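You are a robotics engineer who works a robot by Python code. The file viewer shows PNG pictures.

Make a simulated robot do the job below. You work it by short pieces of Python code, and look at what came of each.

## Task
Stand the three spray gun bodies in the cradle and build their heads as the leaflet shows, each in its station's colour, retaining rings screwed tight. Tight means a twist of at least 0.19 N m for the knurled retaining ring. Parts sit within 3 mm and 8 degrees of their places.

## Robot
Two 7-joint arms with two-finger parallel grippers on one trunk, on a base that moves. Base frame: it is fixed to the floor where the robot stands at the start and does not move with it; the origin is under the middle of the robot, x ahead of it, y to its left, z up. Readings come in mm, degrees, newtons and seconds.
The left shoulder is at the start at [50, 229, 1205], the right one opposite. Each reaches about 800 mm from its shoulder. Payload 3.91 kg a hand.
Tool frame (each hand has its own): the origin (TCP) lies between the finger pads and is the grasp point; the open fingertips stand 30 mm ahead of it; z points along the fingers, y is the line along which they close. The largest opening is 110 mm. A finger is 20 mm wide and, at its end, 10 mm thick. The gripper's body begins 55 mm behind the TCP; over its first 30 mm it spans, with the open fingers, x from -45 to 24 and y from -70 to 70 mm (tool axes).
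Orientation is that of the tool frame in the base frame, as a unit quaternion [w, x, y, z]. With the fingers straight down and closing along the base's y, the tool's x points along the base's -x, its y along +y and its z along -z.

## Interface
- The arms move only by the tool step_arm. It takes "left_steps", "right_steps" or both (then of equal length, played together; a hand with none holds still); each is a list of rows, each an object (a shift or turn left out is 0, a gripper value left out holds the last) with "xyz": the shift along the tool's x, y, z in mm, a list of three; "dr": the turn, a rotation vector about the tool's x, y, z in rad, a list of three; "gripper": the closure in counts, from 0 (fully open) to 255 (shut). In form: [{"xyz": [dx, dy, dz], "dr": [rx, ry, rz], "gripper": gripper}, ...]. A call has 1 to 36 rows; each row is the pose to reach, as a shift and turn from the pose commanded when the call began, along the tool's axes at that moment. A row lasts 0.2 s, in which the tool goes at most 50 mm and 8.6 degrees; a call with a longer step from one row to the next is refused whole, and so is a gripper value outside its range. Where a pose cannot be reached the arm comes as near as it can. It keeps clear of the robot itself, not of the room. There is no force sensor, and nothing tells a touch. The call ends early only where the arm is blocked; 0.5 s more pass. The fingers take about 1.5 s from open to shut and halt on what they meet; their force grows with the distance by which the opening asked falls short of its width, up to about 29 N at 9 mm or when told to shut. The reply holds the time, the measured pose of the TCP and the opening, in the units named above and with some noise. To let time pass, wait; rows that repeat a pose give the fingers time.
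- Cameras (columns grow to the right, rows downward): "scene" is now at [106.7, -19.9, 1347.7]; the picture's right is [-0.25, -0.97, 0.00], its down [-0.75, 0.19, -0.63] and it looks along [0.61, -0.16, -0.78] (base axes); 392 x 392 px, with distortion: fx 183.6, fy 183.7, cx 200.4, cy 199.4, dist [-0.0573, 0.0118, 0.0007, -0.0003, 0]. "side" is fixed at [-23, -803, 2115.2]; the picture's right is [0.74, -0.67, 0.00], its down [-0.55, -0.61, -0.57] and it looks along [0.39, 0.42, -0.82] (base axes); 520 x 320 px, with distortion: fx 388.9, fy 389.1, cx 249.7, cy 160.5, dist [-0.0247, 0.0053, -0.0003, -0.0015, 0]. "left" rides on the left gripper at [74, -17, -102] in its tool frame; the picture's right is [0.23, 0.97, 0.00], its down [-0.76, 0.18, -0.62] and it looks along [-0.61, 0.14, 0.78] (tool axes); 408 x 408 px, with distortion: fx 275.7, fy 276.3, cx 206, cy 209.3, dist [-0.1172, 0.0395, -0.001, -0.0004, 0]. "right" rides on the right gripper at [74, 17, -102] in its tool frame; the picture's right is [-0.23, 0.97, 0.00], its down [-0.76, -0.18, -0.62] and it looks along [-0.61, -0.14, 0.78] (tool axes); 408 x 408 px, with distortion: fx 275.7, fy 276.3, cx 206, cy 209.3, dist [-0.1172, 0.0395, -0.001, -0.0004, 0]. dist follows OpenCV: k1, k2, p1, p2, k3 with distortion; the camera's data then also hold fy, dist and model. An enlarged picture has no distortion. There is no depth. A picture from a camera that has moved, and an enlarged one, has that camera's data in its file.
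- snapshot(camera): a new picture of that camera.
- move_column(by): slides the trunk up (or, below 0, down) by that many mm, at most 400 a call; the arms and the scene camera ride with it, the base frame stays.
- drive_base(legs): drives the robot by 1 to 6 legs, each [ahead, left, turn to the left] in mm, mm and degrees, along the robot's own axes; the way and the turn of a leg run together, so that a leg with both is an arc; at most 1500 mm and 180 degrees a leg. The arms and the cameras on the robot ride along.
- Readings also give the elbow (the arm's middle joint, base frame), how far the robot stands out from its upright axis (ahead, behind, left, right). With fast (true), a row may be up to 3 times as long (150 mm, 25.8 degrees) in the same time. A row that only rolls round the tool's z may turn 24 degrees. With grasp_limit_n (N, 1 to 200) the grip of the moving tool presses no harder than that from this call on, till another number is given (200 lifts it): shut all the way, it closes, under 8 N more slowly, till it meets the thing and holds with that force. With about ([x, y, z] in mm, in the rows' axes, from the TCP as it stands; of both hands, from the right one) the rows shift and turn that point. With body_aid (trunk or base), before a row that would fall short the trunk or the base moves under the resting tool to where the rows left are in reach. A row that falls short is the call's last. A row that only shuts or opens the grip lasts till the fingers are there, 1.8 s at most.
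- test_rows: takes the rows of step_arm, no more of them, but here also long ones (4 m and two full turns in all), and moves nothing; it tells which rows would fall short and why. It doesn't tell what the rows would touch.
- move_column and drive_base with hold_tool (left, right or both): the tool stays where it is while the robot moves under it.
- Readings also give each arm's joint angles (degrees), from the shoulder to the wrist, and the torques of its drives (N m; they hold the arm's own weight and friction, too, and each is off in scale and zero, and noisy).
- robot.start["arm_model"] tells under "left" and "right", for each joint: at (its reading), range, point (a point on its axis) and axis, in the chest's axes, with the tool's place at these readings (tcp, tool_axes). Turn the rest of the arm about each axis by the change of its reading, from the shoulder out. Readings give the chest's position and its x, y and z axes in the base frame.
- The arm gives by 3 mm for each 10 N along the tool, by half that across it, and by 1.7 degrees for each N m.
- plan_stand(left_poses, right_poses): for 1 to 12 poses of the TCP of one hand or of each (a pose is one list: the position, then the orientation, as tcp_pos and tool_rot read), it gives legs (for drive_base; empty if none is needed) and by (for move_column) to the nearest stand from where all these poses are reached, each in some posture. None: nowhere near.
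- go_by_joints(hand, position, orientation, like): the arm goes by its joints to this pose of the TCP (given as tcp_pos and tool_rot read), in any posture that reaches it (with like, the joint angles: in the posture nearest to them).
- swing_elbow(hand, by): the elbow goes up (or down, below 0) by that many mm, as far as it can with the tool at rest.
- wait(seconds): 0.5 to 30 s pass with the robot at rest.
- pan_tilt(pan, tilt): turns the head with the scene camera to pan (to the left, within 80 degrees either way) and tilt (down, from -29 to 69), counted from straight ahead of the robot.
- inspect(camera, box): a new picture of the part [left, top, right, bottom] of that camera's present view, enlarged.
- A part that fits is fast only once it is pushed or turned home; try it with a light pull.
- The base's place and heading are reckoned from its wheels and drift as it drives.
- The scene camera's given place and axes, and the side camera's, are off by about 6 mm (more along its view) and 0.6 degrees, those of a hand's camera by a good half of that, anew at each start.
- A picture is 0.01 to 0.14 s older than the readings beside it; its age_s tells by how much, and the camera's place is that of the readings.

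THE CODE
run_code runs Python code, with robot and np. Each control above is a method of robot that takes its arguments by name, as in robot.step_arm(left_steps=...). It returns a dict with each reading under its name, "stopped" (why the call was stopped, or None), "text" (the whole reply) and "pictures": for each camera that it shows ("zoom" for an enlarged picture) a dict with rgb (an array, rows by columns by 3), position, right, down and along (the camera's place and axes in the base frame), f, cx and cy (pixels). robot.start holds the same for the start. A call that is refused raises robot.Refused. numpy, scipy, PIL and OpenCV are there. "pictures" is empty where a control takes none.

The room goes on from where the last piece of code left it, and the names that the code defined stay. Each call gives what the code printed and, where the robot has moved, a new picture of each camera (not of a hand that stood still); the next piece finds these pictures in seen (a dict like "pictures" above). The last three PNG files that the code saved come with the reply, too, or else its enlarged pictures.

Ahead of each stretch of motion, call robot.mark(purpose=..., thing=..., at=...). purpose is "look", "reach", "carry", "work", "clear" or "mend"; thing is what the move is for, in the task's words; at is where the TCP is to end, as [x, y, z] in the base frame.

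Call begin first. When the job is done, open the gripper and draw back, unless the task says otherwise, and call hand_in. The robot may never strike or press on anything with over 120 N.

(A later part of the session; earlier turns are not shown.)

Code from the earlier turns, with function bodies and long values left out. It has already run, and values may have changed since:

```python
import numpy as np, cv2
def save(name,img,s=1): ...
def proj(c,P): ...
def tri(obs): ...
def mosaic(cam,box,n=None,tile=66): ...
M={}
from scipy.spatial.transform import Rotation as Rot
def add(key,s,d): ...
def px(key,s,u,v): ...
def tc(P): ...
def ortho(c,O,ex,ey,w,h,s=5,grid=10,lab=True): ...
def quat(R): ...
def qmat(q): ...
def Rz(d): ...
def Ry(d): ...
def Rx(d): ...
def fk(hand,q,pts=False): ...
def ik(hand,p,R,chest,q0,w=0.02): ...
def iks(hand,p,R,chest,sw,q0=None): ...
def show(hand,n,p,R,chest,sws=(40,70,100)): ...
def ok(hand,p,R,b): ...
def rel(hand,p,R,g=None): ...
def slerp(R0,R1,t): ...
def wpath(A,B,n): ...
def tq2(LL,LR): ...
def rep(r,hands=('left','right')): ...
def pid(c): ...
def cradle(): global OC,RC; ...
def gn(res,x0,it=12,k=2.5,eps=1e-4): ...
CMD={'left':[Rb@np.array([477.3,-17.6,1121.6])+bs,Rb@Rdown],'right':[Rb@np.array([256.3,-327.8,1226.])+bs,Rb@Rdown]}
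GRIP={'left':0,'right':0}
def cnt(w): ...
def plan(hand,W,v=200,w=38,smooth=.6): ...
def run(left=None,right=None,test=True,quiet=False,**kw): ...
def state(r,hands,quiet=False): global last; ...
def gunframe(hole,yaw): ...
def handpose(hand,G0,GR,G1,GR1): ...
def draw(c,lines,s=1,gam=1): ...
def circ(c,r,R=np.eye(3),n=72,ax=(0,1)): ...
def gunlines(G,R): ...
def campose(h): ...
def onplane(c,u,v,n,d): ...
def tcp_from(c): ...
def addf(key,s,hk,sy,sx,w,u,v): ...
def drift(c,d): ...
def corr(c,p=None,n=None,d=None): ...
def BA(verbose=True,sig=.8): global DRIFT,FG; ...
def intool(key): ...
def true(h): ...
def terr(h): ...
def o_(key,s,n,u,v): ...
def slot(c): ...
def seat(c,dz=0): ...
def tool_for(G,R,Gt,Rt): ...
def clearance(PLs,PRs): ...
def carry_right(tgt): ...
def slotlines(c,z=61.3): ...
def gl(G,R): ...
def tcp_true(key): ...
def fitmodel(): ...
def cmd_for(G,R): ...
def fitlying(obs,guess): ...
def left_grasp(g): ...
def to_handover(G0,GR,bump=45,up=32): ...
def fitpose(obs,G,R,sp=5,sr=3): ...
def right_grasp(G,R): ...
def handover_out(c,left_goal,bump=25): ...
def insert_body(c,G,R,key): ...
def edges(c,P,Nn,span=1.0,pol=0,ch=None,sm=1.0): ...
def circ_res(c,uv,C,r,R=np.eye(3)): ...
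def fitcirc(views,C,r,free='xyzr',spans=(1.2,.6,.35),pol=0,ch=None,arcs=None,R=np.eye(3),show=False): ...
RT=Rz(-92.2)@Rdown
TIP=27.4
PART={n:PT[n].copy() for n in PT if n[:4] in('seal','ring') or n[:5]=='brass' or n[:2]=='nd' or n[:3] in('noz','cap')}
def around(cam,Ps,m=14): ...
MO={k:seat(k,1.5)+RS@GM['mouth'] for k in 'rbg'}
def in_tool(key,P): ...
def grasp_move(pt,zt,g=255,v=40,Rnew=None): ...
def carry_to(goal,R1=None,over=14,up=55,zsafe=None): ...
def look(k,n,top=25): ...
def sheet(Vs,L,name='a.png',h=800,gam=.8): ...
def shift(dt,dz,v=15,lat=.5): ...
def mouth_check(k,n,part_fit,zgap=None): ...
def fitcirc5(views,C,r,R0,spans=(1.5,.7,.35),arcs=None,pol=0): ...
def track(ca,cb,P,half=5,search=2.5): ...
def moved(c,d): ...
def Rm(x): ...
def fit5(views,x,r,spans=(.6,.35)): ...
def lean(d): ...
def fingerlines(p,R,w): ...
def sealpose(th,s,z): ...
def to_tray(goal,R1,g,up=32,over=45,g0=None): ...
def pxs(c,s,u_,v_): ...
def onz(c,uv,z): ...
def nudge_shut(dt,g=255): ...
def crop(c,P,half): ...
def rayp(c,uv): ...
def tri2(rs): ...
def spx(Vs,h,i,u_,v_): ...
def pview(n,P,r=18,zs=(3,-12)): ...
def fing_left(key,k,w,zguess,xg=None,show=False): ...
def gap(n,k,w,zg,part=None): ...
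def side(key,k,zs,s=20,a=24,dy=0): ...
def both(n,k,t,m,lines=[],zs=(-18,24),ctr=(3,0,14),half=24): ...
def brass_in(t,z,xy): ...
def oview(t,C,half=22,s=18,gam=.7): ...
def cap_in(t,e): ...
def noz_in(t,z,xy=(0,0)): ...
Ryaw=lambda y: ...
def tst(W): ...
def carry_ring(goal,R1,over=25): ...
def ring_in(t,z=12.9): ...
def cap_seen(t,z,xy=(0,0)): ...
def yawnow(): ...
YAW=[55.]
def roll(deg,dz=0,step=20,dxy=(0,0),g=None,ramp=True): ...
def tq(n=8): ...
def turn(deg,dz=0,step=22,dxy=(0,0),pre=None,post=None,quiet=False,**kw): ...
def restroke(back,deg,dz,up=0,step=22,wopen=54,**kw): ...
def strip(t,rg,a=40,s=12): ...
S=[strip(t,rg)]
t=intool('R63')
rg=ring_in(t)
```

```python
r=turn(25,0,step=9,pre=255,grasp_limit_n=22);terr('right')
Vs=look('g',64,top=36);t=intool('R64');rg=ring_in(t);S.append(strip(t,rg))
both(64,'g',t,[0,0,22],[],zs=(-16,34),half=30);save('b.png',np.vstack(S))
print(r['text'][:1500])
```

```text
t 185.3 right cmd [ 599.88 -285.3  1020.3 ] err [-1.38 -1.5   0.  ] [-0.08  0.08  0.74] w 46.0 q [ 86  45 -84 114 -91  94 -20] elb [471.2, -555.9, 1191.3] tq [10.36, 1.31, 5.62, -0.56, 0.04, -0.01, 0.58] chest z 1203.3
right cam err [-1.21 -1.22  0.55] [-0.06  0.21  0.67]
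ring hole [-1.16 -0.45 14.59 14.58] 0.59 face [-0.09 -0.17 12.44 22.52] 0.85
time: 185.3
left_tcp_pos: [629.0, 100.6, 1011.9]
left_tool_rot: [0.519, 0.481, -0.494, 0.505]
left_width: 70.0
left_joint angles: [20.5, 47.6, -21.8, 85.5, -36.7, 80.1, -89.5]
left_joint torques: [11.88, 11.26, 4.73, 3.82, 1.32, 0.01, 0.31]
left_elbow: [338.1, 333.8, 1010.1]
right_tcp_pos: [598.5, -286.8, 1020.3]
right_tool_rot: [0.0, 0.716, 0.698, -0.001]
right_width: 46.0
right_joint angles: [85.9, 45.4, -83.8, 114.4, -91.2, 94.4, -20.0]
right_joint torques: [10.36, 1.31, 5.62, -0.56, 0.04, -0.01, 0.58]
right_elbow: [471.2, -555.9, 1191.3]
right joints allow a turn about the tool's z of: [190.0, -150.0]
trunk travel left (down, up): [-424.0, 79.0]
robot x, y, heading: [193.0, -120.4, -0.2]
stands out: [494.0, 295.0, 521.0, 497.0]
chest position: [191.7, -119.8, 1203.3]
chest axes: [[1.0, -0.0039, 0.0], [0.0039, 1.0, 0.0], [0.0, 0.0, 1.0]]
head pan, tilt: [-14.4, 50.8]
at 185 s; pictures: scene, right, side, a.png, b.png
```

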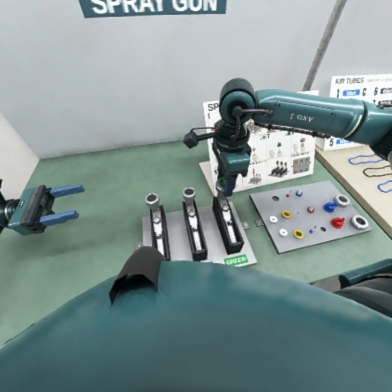

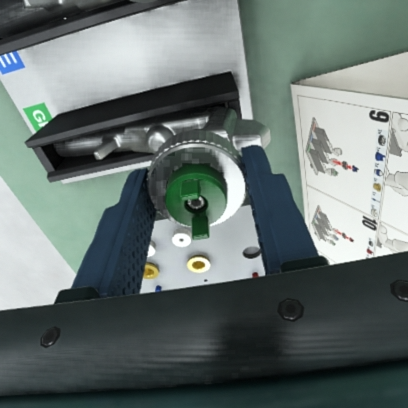

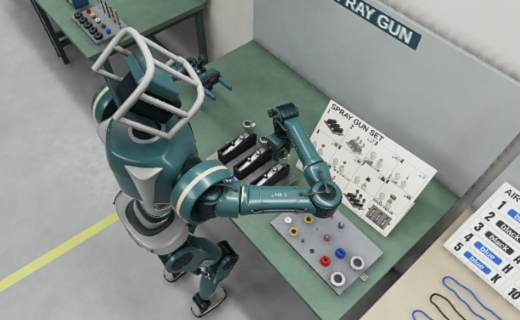

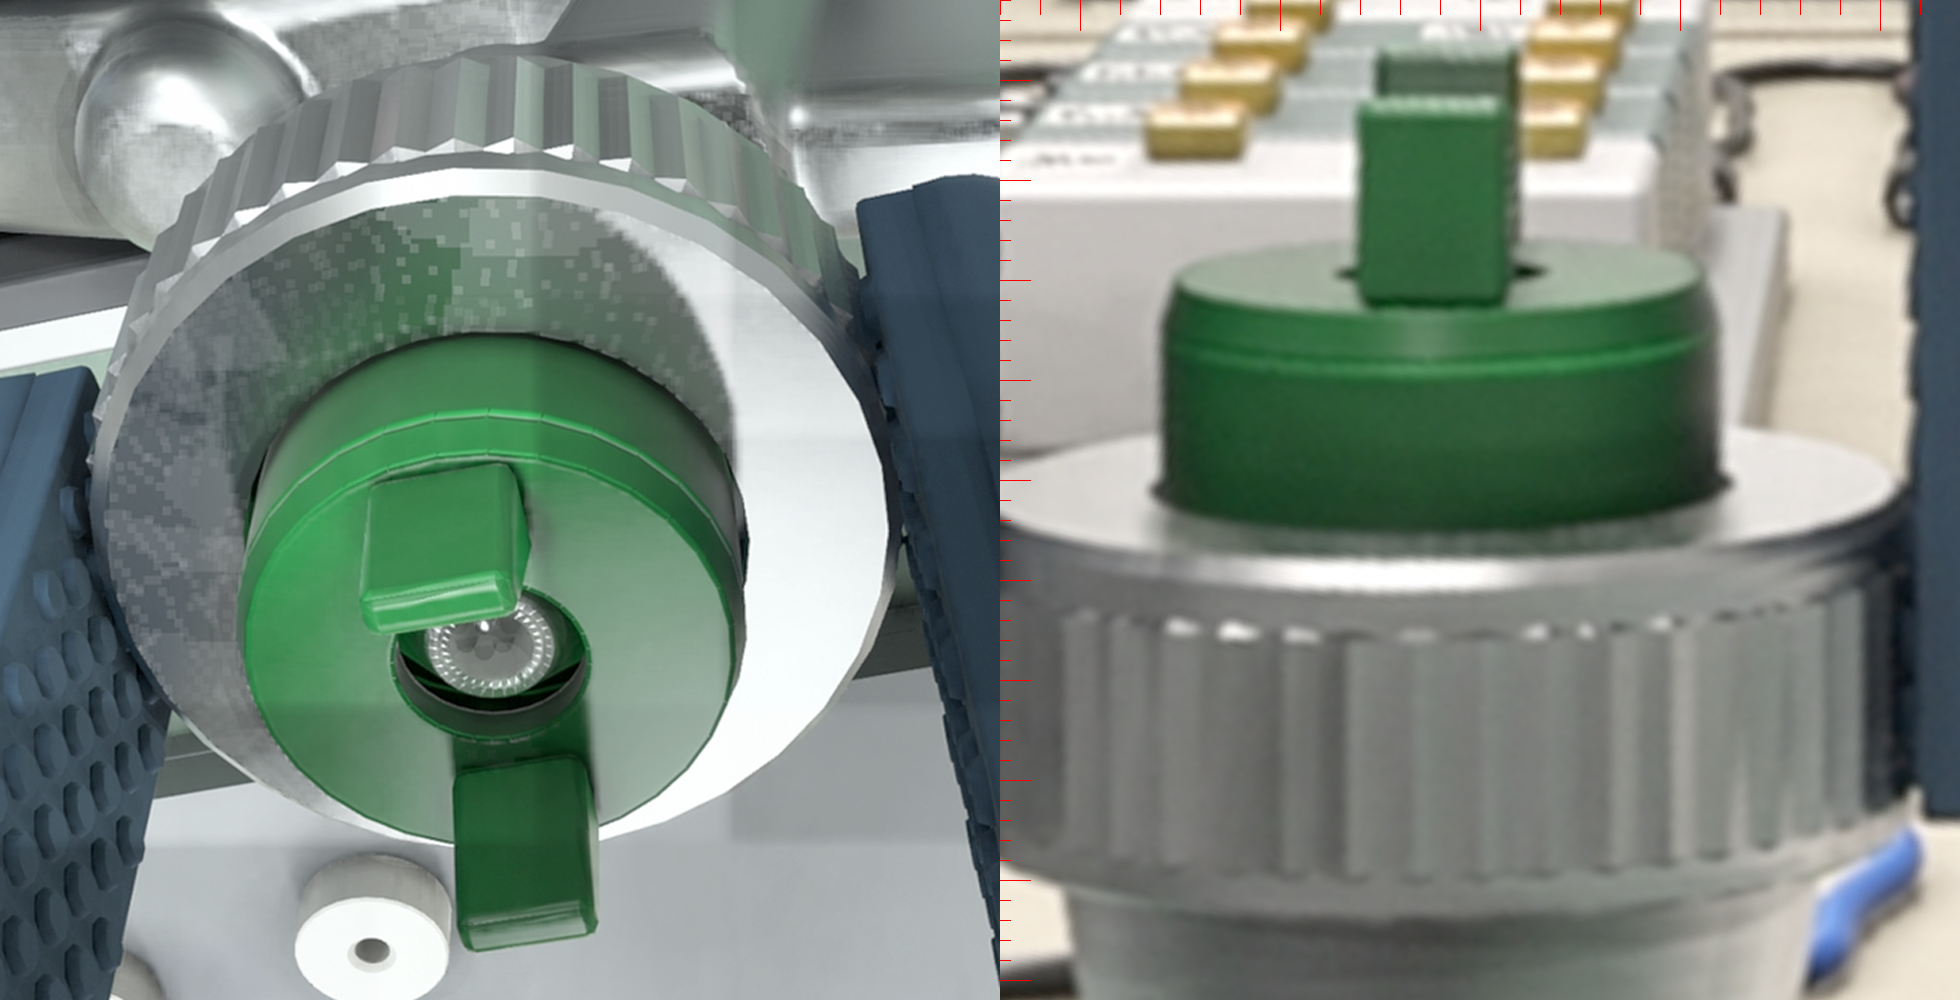

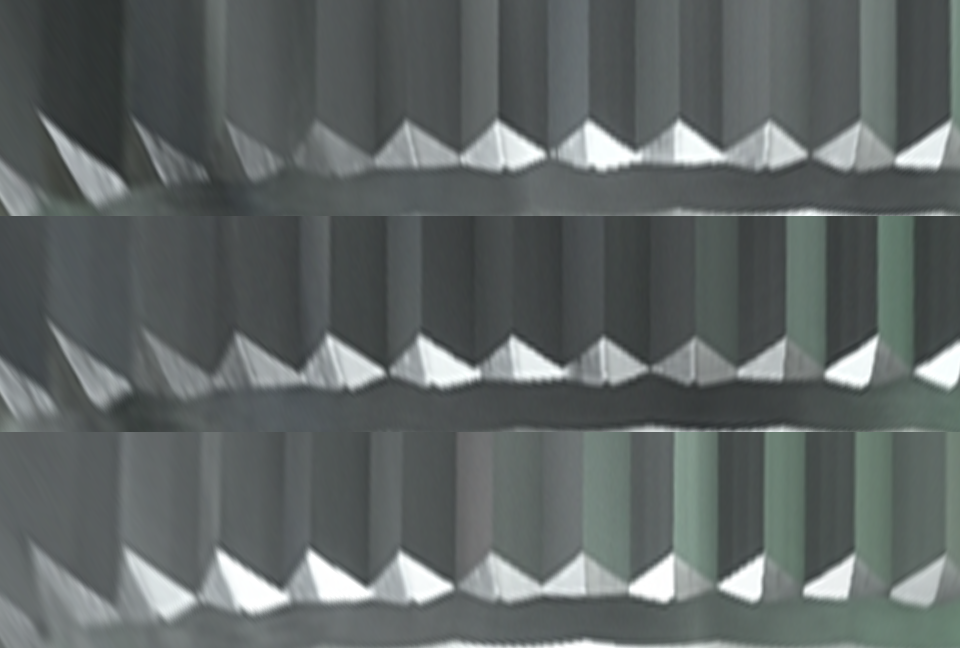

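```python
p,R=CMD['right'];print(YAW,np.degrees(Rot.from_matrix(R@RT.T).magnitude()))
robot.mark(purpose='clear',thing='knurled retaining ring of the green station',at=list(map(float,p+[0,0,42])))
run(right=[(p,R,cnt(58))],quiet=True,grasp_limit_n=200)
Vs=look('g',65,top=36);t=intool('R65');both(65,'g',t,[0,0,22],[],zs=(-16,34),half=30)
goal=PART['seal2']+[0,0,11+TIP]+[1,.8,0]
robot.mark(purpose='reach',thing='white seal',at=list(map(float,goal-[0,0,16])))
P=to_tray(goal,RT,cnt(36),up=42,over=28);print(len(P))
run(right=P);terr('right')
t=pview(66,PART['seal2'],r=16,zs=(2,-11));e=in_tool('R66',PART['seal2']);print(e)
x,q,n=fitcirc([t],e,11.5,'xy',spans=(1.5,.7,.35));print(x,q,n)
sheet([t,t],([],[circ(x[:3],11.5)]),'b.png',h=700)
```

```text
[-92.19999999999999] 9.981121261799656e-15
12
t 188.5 right cmd [ 534.55 -436.89  914.63] err [-1.25 -2.41  0.87] [-0.08  0.08  0.26] w 35.8 q [  70   76  -89  124 -104   78  -39] elb [326.2, -642.9, 1176.9] tq [6.69, 3.83, 4.93, 1.03, 0.06, -0.07, 0.04] chest z 1207.1
right cam err [-1.76 -1.82 -0.03] [-0.01  0.23  0.26]
[ 1.06  0.88 38.37]
[ 1.39  0.43 38.37 11.5 ] 0.41822020799976056 120
at 189 s; pictures: scene, right, side, a.png, b.png
```

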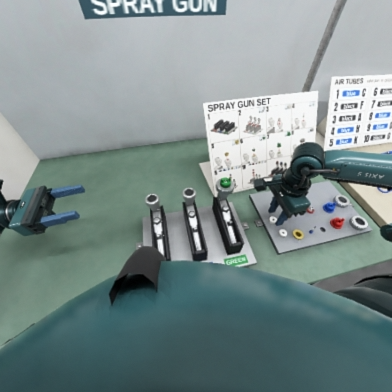

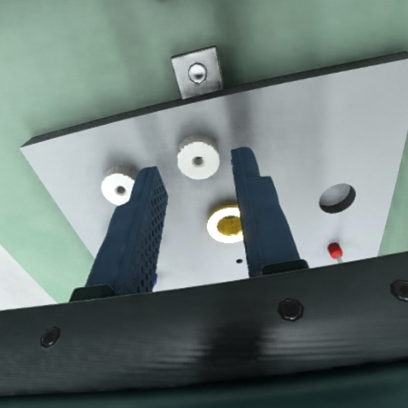

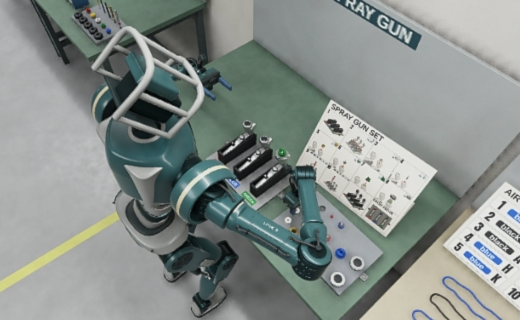

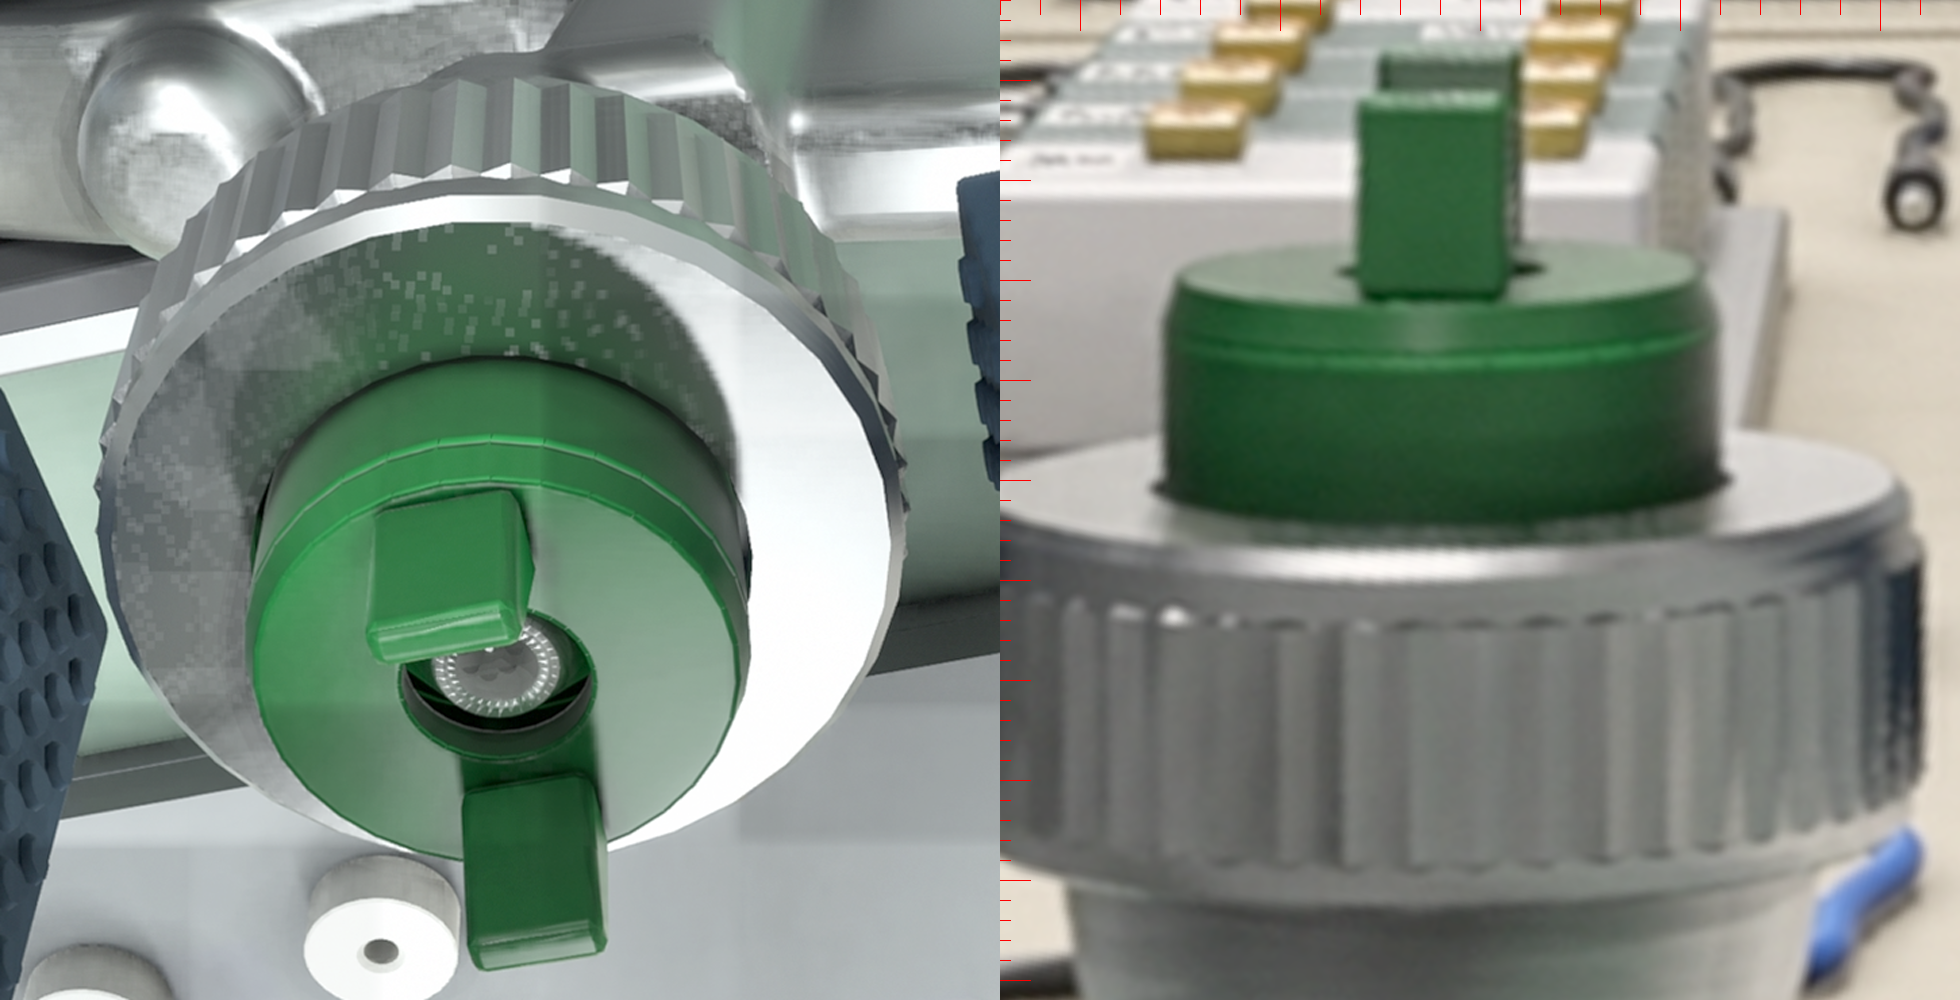

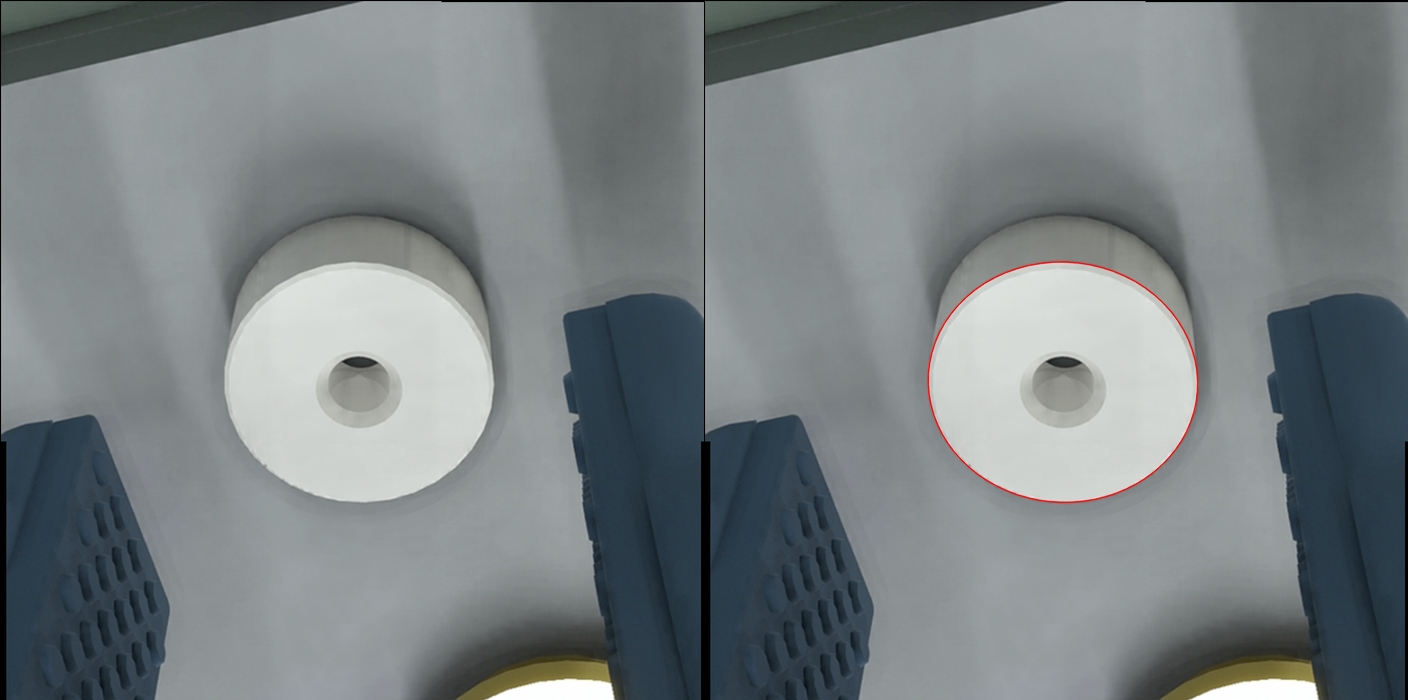

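```python
x,q,n=fitcirc([t],x[:3],11.5,'xyz',spans=(.5,.35));print(x,q,n)
run(right=grasp_move(x[:3],23.4,v=45));terr('right')
t=pview(67,PART['seal2'],r=16,zs=(2,-11))
sl,q,n=fitcirc([t],[0,0,23.2],11.5,'xyz',spans=(1.2,.6,.35));print(sl,q,n)
x5,R_,q=fit5([t],np.r_[sl[:3],0,0],11.5);print(x5,q)
sheet([t,t],([],[circ(sl[:3],11.5)]),'b.png',h=700)
```

```text
[ 1.22  0.38 38.69 11.5 ] 0.21439599129894327 120
t 190.0 right cmd [ 534.98 -435.69  899.33] err [ 0.32 -0.81  0.47] [-0.08  0.08  0.26] w 22.0 q [  69   75  -90  122 -106   76  -39] elb [335.2, -645.8, 1169.1] tq [7.42, 3.52, 5.04, 0.87, 0.13, 0.02, 0.05] chest z 1207.1
right cam err [-1.6  -2.   -1.68] [-0.07  0.21  0.21]
[-0.63 -0.13 22.5  11.5 ] 0.3140824649118563 96
[-1.98 -0.54 24.76 -0.46 -2.22] 0.5535018121734383
at 190 s; pictures: scene, right, side, b.png
```

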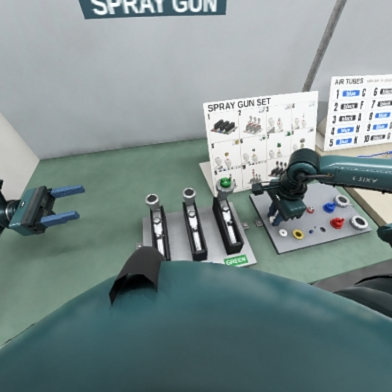

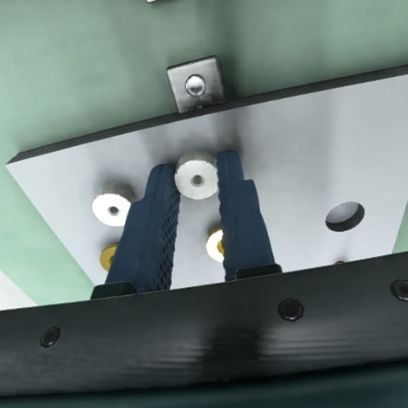

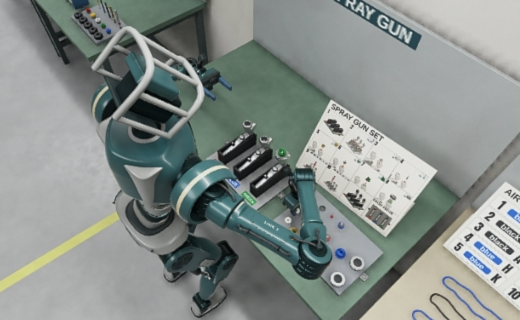

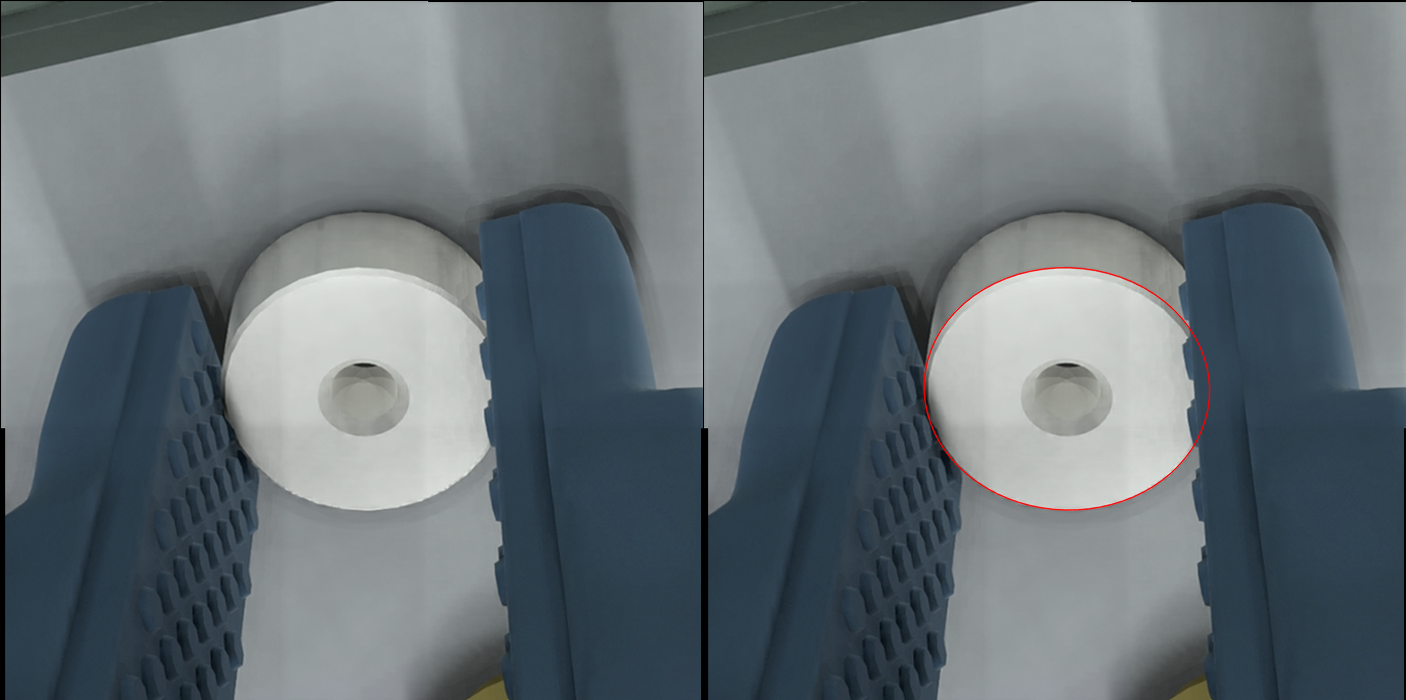

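```python
BUILT=['g']
def clear_of(P,bottom,r):
    Q=np.array([CMD['right'][0]]+[x[0] for x in P]);Q=np.concatenate([np.linspace(a,b,10) for a,b in zip(Q,Q[1:])]);out=[]
    for k in BUILT:
        d=np.linalg.norm(Q[:,:2]-MO[k][:2],axis=1);m=d<r+25
        out.append(round(float((Q[m,2]-bottom-MO[k][2]-30).min()),1) if m.any() else None)
    print('clearance over built heads',out);return min([o for o in out if o is not None]+[99])
def carry2(goal,R1,bottom,over=22,r=16,zextra=22):
    p,R=CMD['right'];goal=np.array(goal,float);zs=max(997+30+bottom+zextra,goal[2]+over)
    pts=[p+[0,0,22],p+[0,3,55],np.array([goal[0]*.8+p[0]*.2,-355,zs]),np.array([goal[0],goal[1]-48,zs]),goal+[0,0,over],goal]
    L=np.r_[0,0,np.cumsum([np.linalg.norm(b-a) for a,b in zip(pts[1:4],pts[2:5])])];L=np.r_[L/L[-1],1]
    P=plan('right',[(x,slerp(R,R1,f),dict(v=v,w=41)) for x,f,v in zip(pts,L,(70,170,215,215,140,45))],smooth=.5)
    assert clear_of(P,bottom,r)>7;return P
def to_tray2(goal,R1,g,up,over=28,bottom=TIP):
    p,R=CMD['right'];goal=np.array(goal,float);g0=GRIP['right'];zs=max(997+30+bottom+22,p[2]+up)
    pts=[p+[0,0,up],np.array([p[0],p[1]-45,zs]),np.array([p[0]*.85+goal[0]*.15,-345,zs]),goal+[0,0,over],goal]
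    L=np.r_[0,np.cumsum([np.linalg.norm(b-a) for a,b in zip(pts[:3],pts[1:4])])];L=np.r_[L/L[-1],1]
    P=plan('right',[(x,slerp(R,R1,f),dict(v=v,w=41,g=g0 if i==0 else g)) for i,(x,f,v) in enumerate(zip(pts,L,(110,170,215,215,80)))],smooth=.5)
    assert clear_of(P,bottom,12)>7;return P
goal=np.r_[(MO['b']+[.8,.3,0]-RT@np.r_[sl[:2],0])[:2],MO['b'][2]+4.5+32.2-.3]
robot.mark(purpose='carry',thing='white seal',at=list(map(float,np.r_[goal[:2],1025])))
P=carry2(goal,RT,32.2);print(len(P))
run(right=P);terr('right')
Vs=look('b',68,top=28)
t,m=gap(68,'b',22,36.7)
sl,q,n=fitcirc([t],sl[:3],11.5,'xyz',spans=(.6,.35));print('seal',sl,q,n)
both(68,'b',t,m,[circ(m,12.3),circ(sl[:3],11.5)],zs=(-18,24),half=22)
```

```text
clearance over built heads [18.0]
16
t 193.5 right cmd [ 604.38 -190.14 1033.49] err [-0.38 -0.26 -0.79] [-0.08  0.08  0.26] w 22.0 q [ 89  28 -85 107 -90  94 -10] elb [523.7, -480.3, 1199.4] tq [11.86, 1.43, 5.74, 0.19, 0.0, -0.12, 0.09] chest z 1206.6
right cam err [-2.32  0.04 -0.48] [-0.13  0.12  0.24]
hand above mouth [34.6 34.8] mouth in tool [-0.6   0.6  34.85] 0.87 106
seal [-0.5  -0.12 22.28 11.5 ] 0.2793083609869903 100
at 194 s; pictures: scene, right, side, a.png
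```

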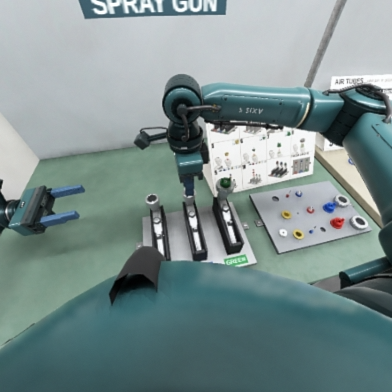

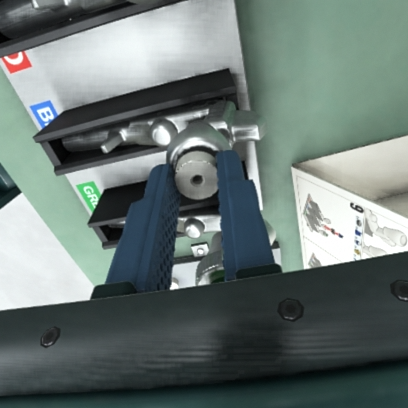

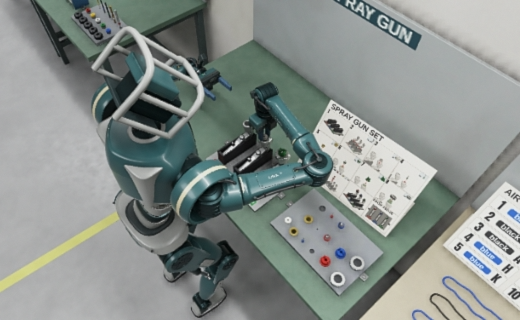

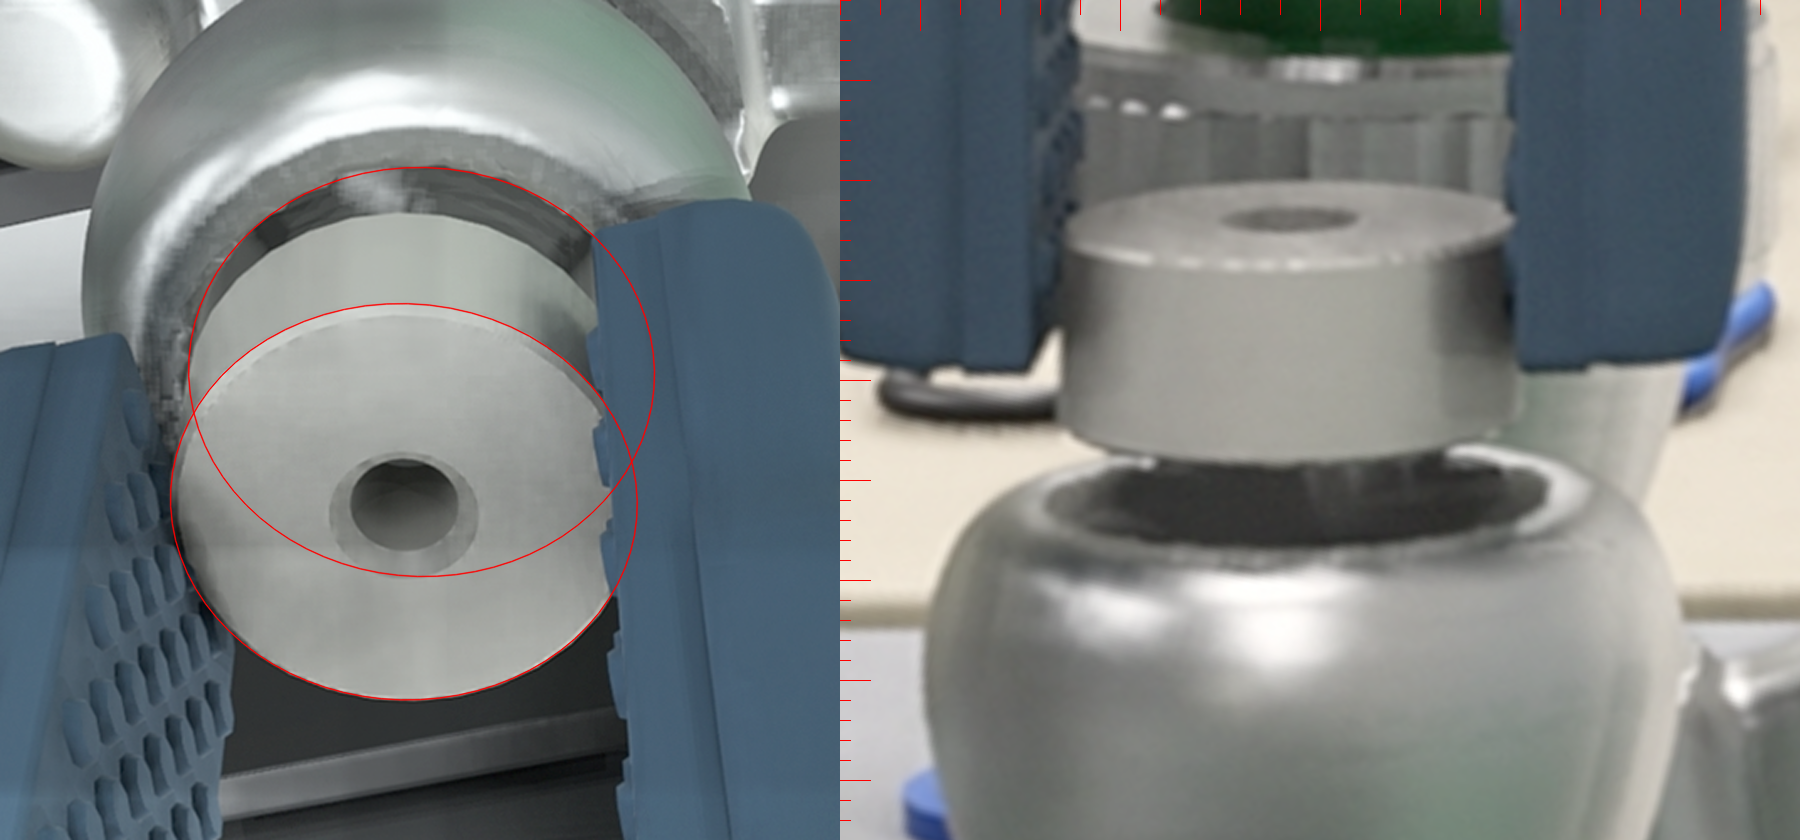

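```python
def lmouth(n,k,show=False):
    """the mouth as the left camera sees it: x and z against MO"""
    c=corr(M['L%d'%n]);s=20;A=np.arange(-24,24,1/s);b=np.arange(6,-20,-1/s)
    P=MO[k]+A[None,:,None]*np.array([1.,0,0])+b[:,None,None]*np.array([0,0,1.])
    uv=proj(c,P.reshape(-1,3)).reshape(len(b),len(A),2).astype(np.float32)
    return cv2.remap(c['rgb'],uv[...,0],uv[...,1],cv2.INTER_CUBIC)
def lshift(n0,n1,k):
    a=cv2.cvtColor(lmouth(n0,k),cv2.COLOR_RGB2GRAY).astype(np.float32);b=cv2.cvtColor(lmouth(n1,k),cv2.COLOR_RGB2GRAY).astype(np.float32)
    T=a[250:440,50:-50];Rr=cv2.matchTemplate(b[200:490],T,cv2.TM_CCOEFF_NORMED);j,i=np.unravel_index(Rr.argmax(),Rr.shape)
    return np.array([(i-50)/20,-(j-50)/20]),round(float(Rr.max()),2)
run(right=shift([-.5,.5],2.9,v=15,lat=.5));terr('right')
Vs=look('b',69,top=28);print('left view shift',lshift(68,69,'b'))
o,_=fing_left('L69','b',22,32);z=np.mean(o)+.15+1.15-lshift(68,69,'b')[0][1];t=intool('R69')
m,q,nn=fitcirc([t],[-.5,0,z],12.3,'xy',arcs=[(-65,50)],spans=(.9,.6,.4),pol=1);print(o,'mouth',m,q,nn)
sl,q,n=fitcirc([t],sl[:3],11.5,'xyz',spans=(.6,.35));print('seal',sl,q,n)
sb,q,n=fitcirc([t],sl[:3]+[0,0,9.3],11.5,'z',arcs=[(-50,50)],spans=(.6,.35));print('seal foot',sb,q,n)
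both(69,'b',t,m[:3]+[8,0,4],[],zs=(-18,24),half=15)
cc=crop(t,m[:3]+[8,0,0],15);sheet([cc,Vs[2]],([circ(m[:3],12.3),circ(sb[:3],11.5)],[]),'b.png',h=840)
```

```text
t 194.4 right cmd [ 604.86 -190.66 1030.59] err [0.64 0.66 0.61] [-0.08  0.08  0.26] w 22.0 q [ 88  28 -85 106 -90  94 -10] elb [520.8, -479.0, 1200.7] tq [11.7, 1.45, 5.61, -0.13, 0.03, -0.09, 0.04] chest z 1206.6
right cam err [-0.83 -0.06  1.03] [0.02 0.1  0.18]
left view shift (array([0., 0.]), 1.0)
[np.float64(32.199999999999804), np.float64(32.79999999999981)] mouth [-0.59 -0.53 33.8  12.3 ] 1.1142056572579142 111
seal [-0.56 -0.13 22.4  11.5 ] 0.2889890181851589 101
seal foot [-0.56 -0.13 31.69 11.5 ] 0.16591559875190995 120
at 194 s; pictures: scene, side, a.png, b.png
```

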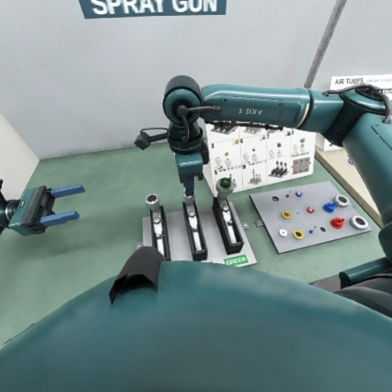

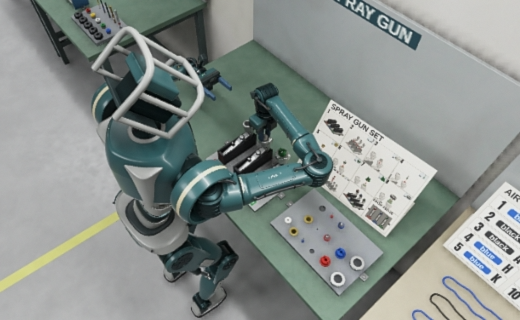

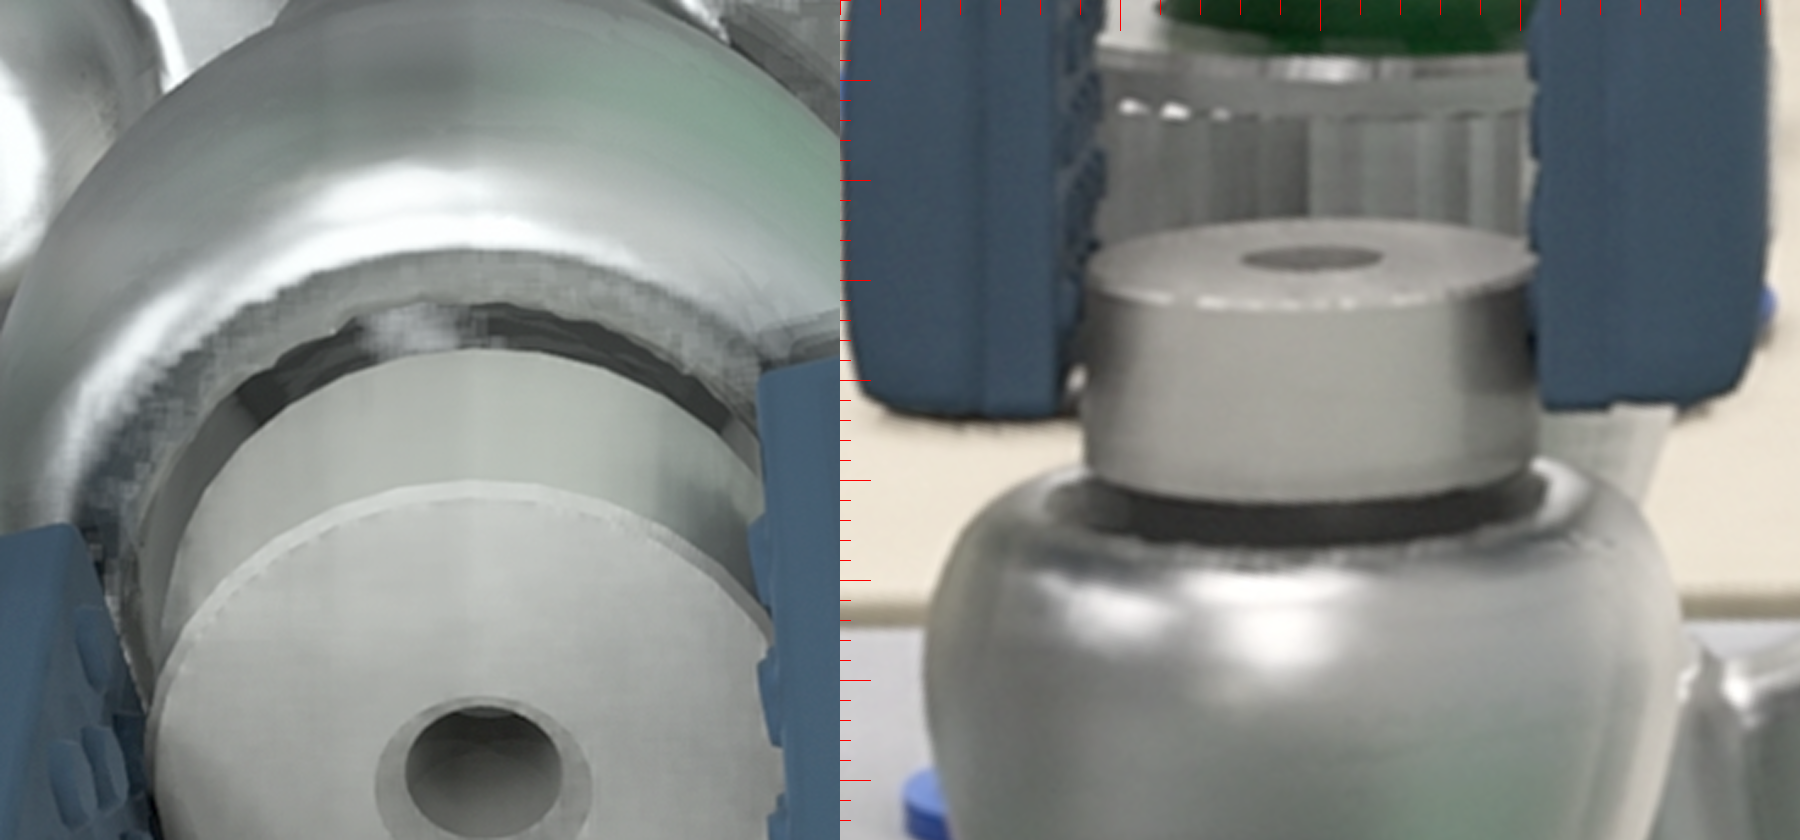

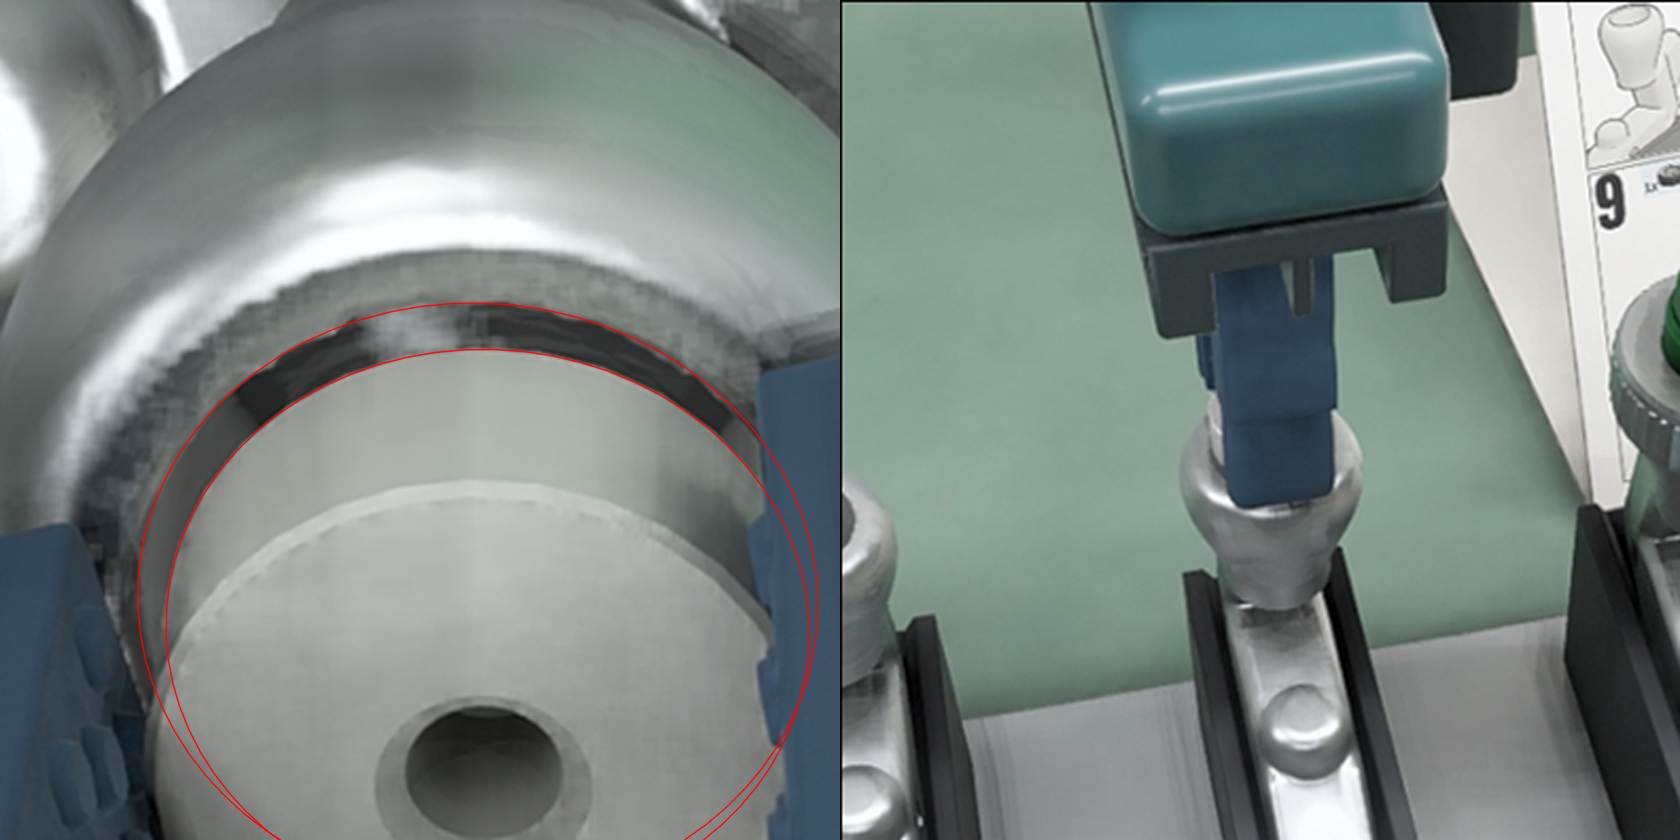

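```python
run(right=shift([0,-.4],3.6,v=10,lat=.2));terr('right')
Vs=look('b',70,top=28);sh=lshift(68,70,'b');print('left view shift',sh)
o,_=fing_left('L70','b',22,29);z=np.mean(o)+.15+1.15-sh[0][1];t=intool('R70')
m,q,nn=fitcirc([t],[-.5,0,z],12.3,'xy',arcs=[(-65,50)],spans=(.7,.5,.4),pol=1);print(o,'mouth',m,q,nn)
sl,q,n=fitcirc([t],sl[:3],11.5,'xyz',spans=(.6,.35));print('seal',sl,q,n)
both(70,'b',t,m[:3]+[8,0,4],[],zs=(-18,24),half=15)
```

```text
t 195.5 right cmd [ 604.46 -190.65 1026.99] err [-0.36 -0.15  0.01] [-0.08  0.08  0.26] w 22.0 q [ 88  28 -86 107 -91  94 -10] elb [520.9, -480.5, 1196.7] tq [11.71, 1.38, 5.72, 0.01, 0.04, -0.09, 0.05] chest z 1206.6
right cam err [-0.14  0.47 -1.27] [-0.07  0.11  0.19]
left view shift (array([0., 0.]), 1.0)
[np.float64(27.900000000000055), np.float64(27.900000000000055)] mouth [-0.98  0.3  29.2  12.3 ] 1.0525171949138725 115
seal [-0.45 -0.13 22.2  11.5 ] 0.3167215541789558 98
at 196 s; pictures: scene, right, side, a.png
```

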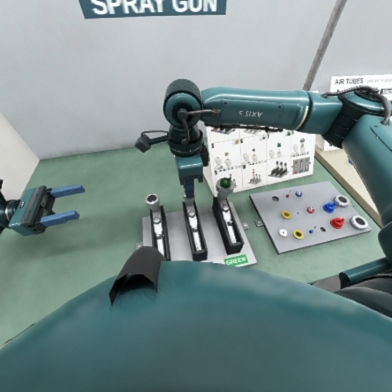

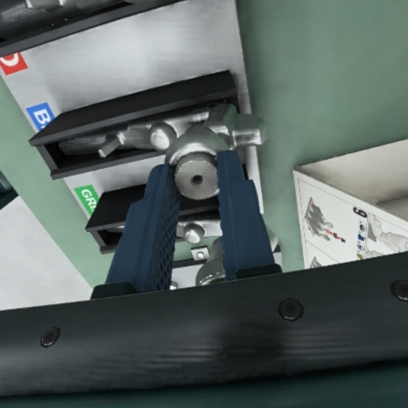

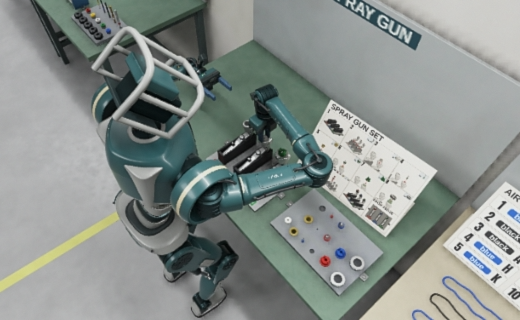

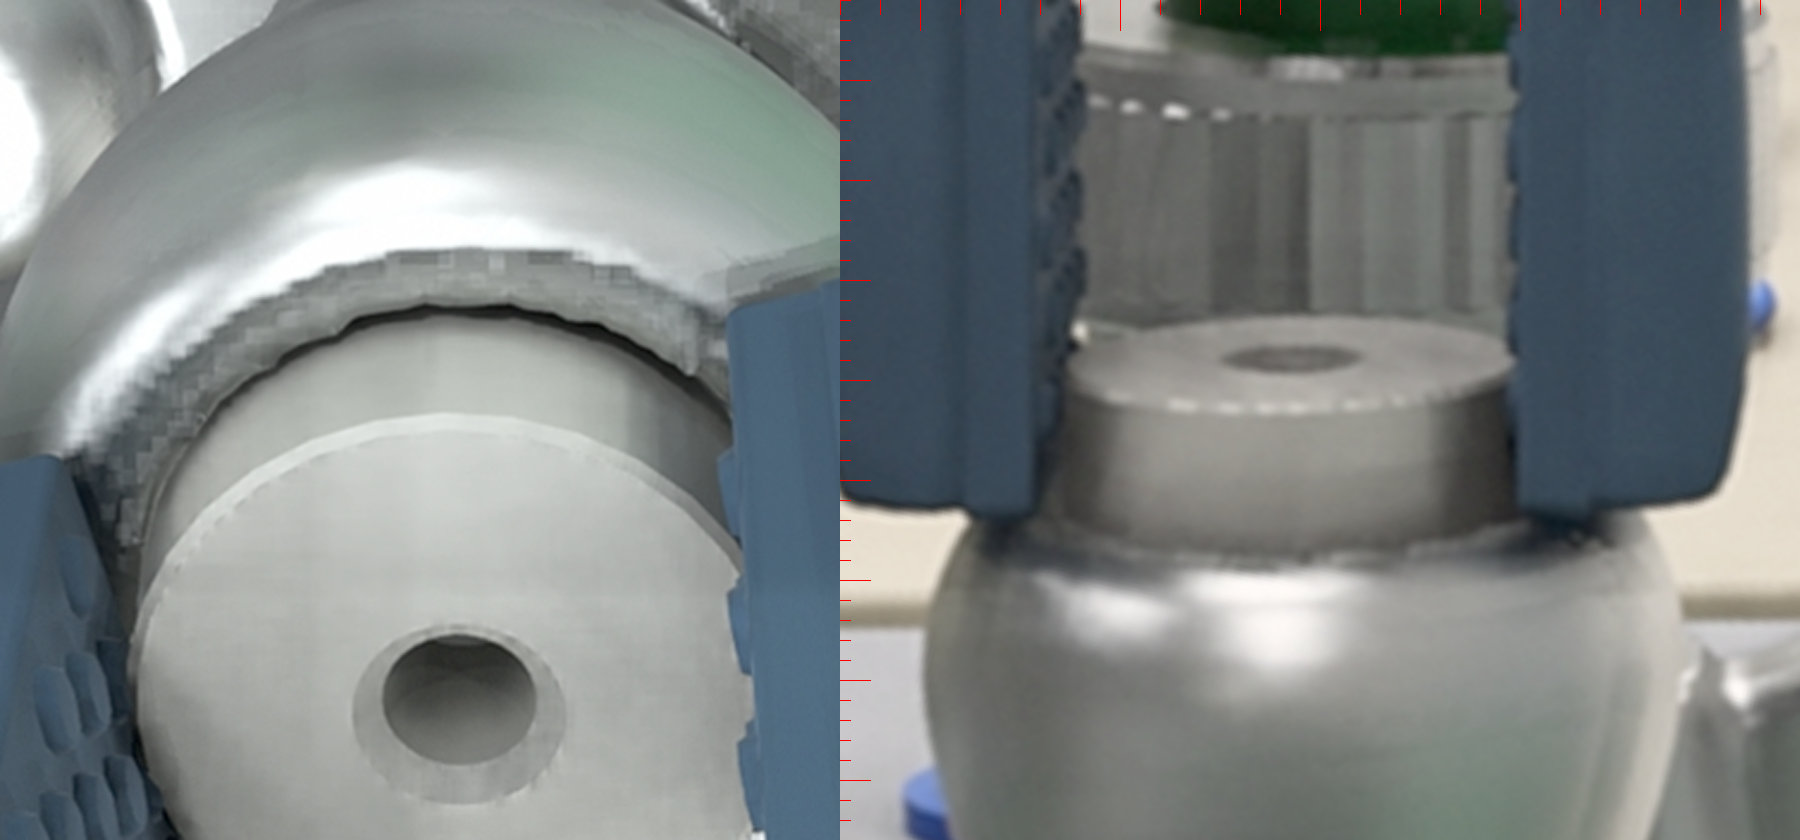

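```python
p,R=CMD['right']
robot.mark(purpose='clear',thing='white seal',at=list(map(float,p+[0,0,25])))
run(right=[(p,R,cnt(31))],quiet=True)
Vs=look('b',71,top=28);t=intool('R71')
m,q,nn=fitcirc([t],m[:3],12.3,'xy',arcs=[(-65,65)],spans=(.7,.5,.4),pol=1);print('mouth',m,q,nn)
CB={'b':p+R@np.r_[m[:2],0]};print(CB)
both(71,'b',t,m[:3]+[0,0,4],[circ(m[:3]+[0,0,18.4],11.5)],zs=(-18,24),half=20)
```

```text
mouth [-1.03  0.35 29.2  12.3 ] 0.8044412584984681 108
{'b': array([ 604.77, -191.69, 1026.99])}
at 196 s; pictures: scene, right, side, a.png
```

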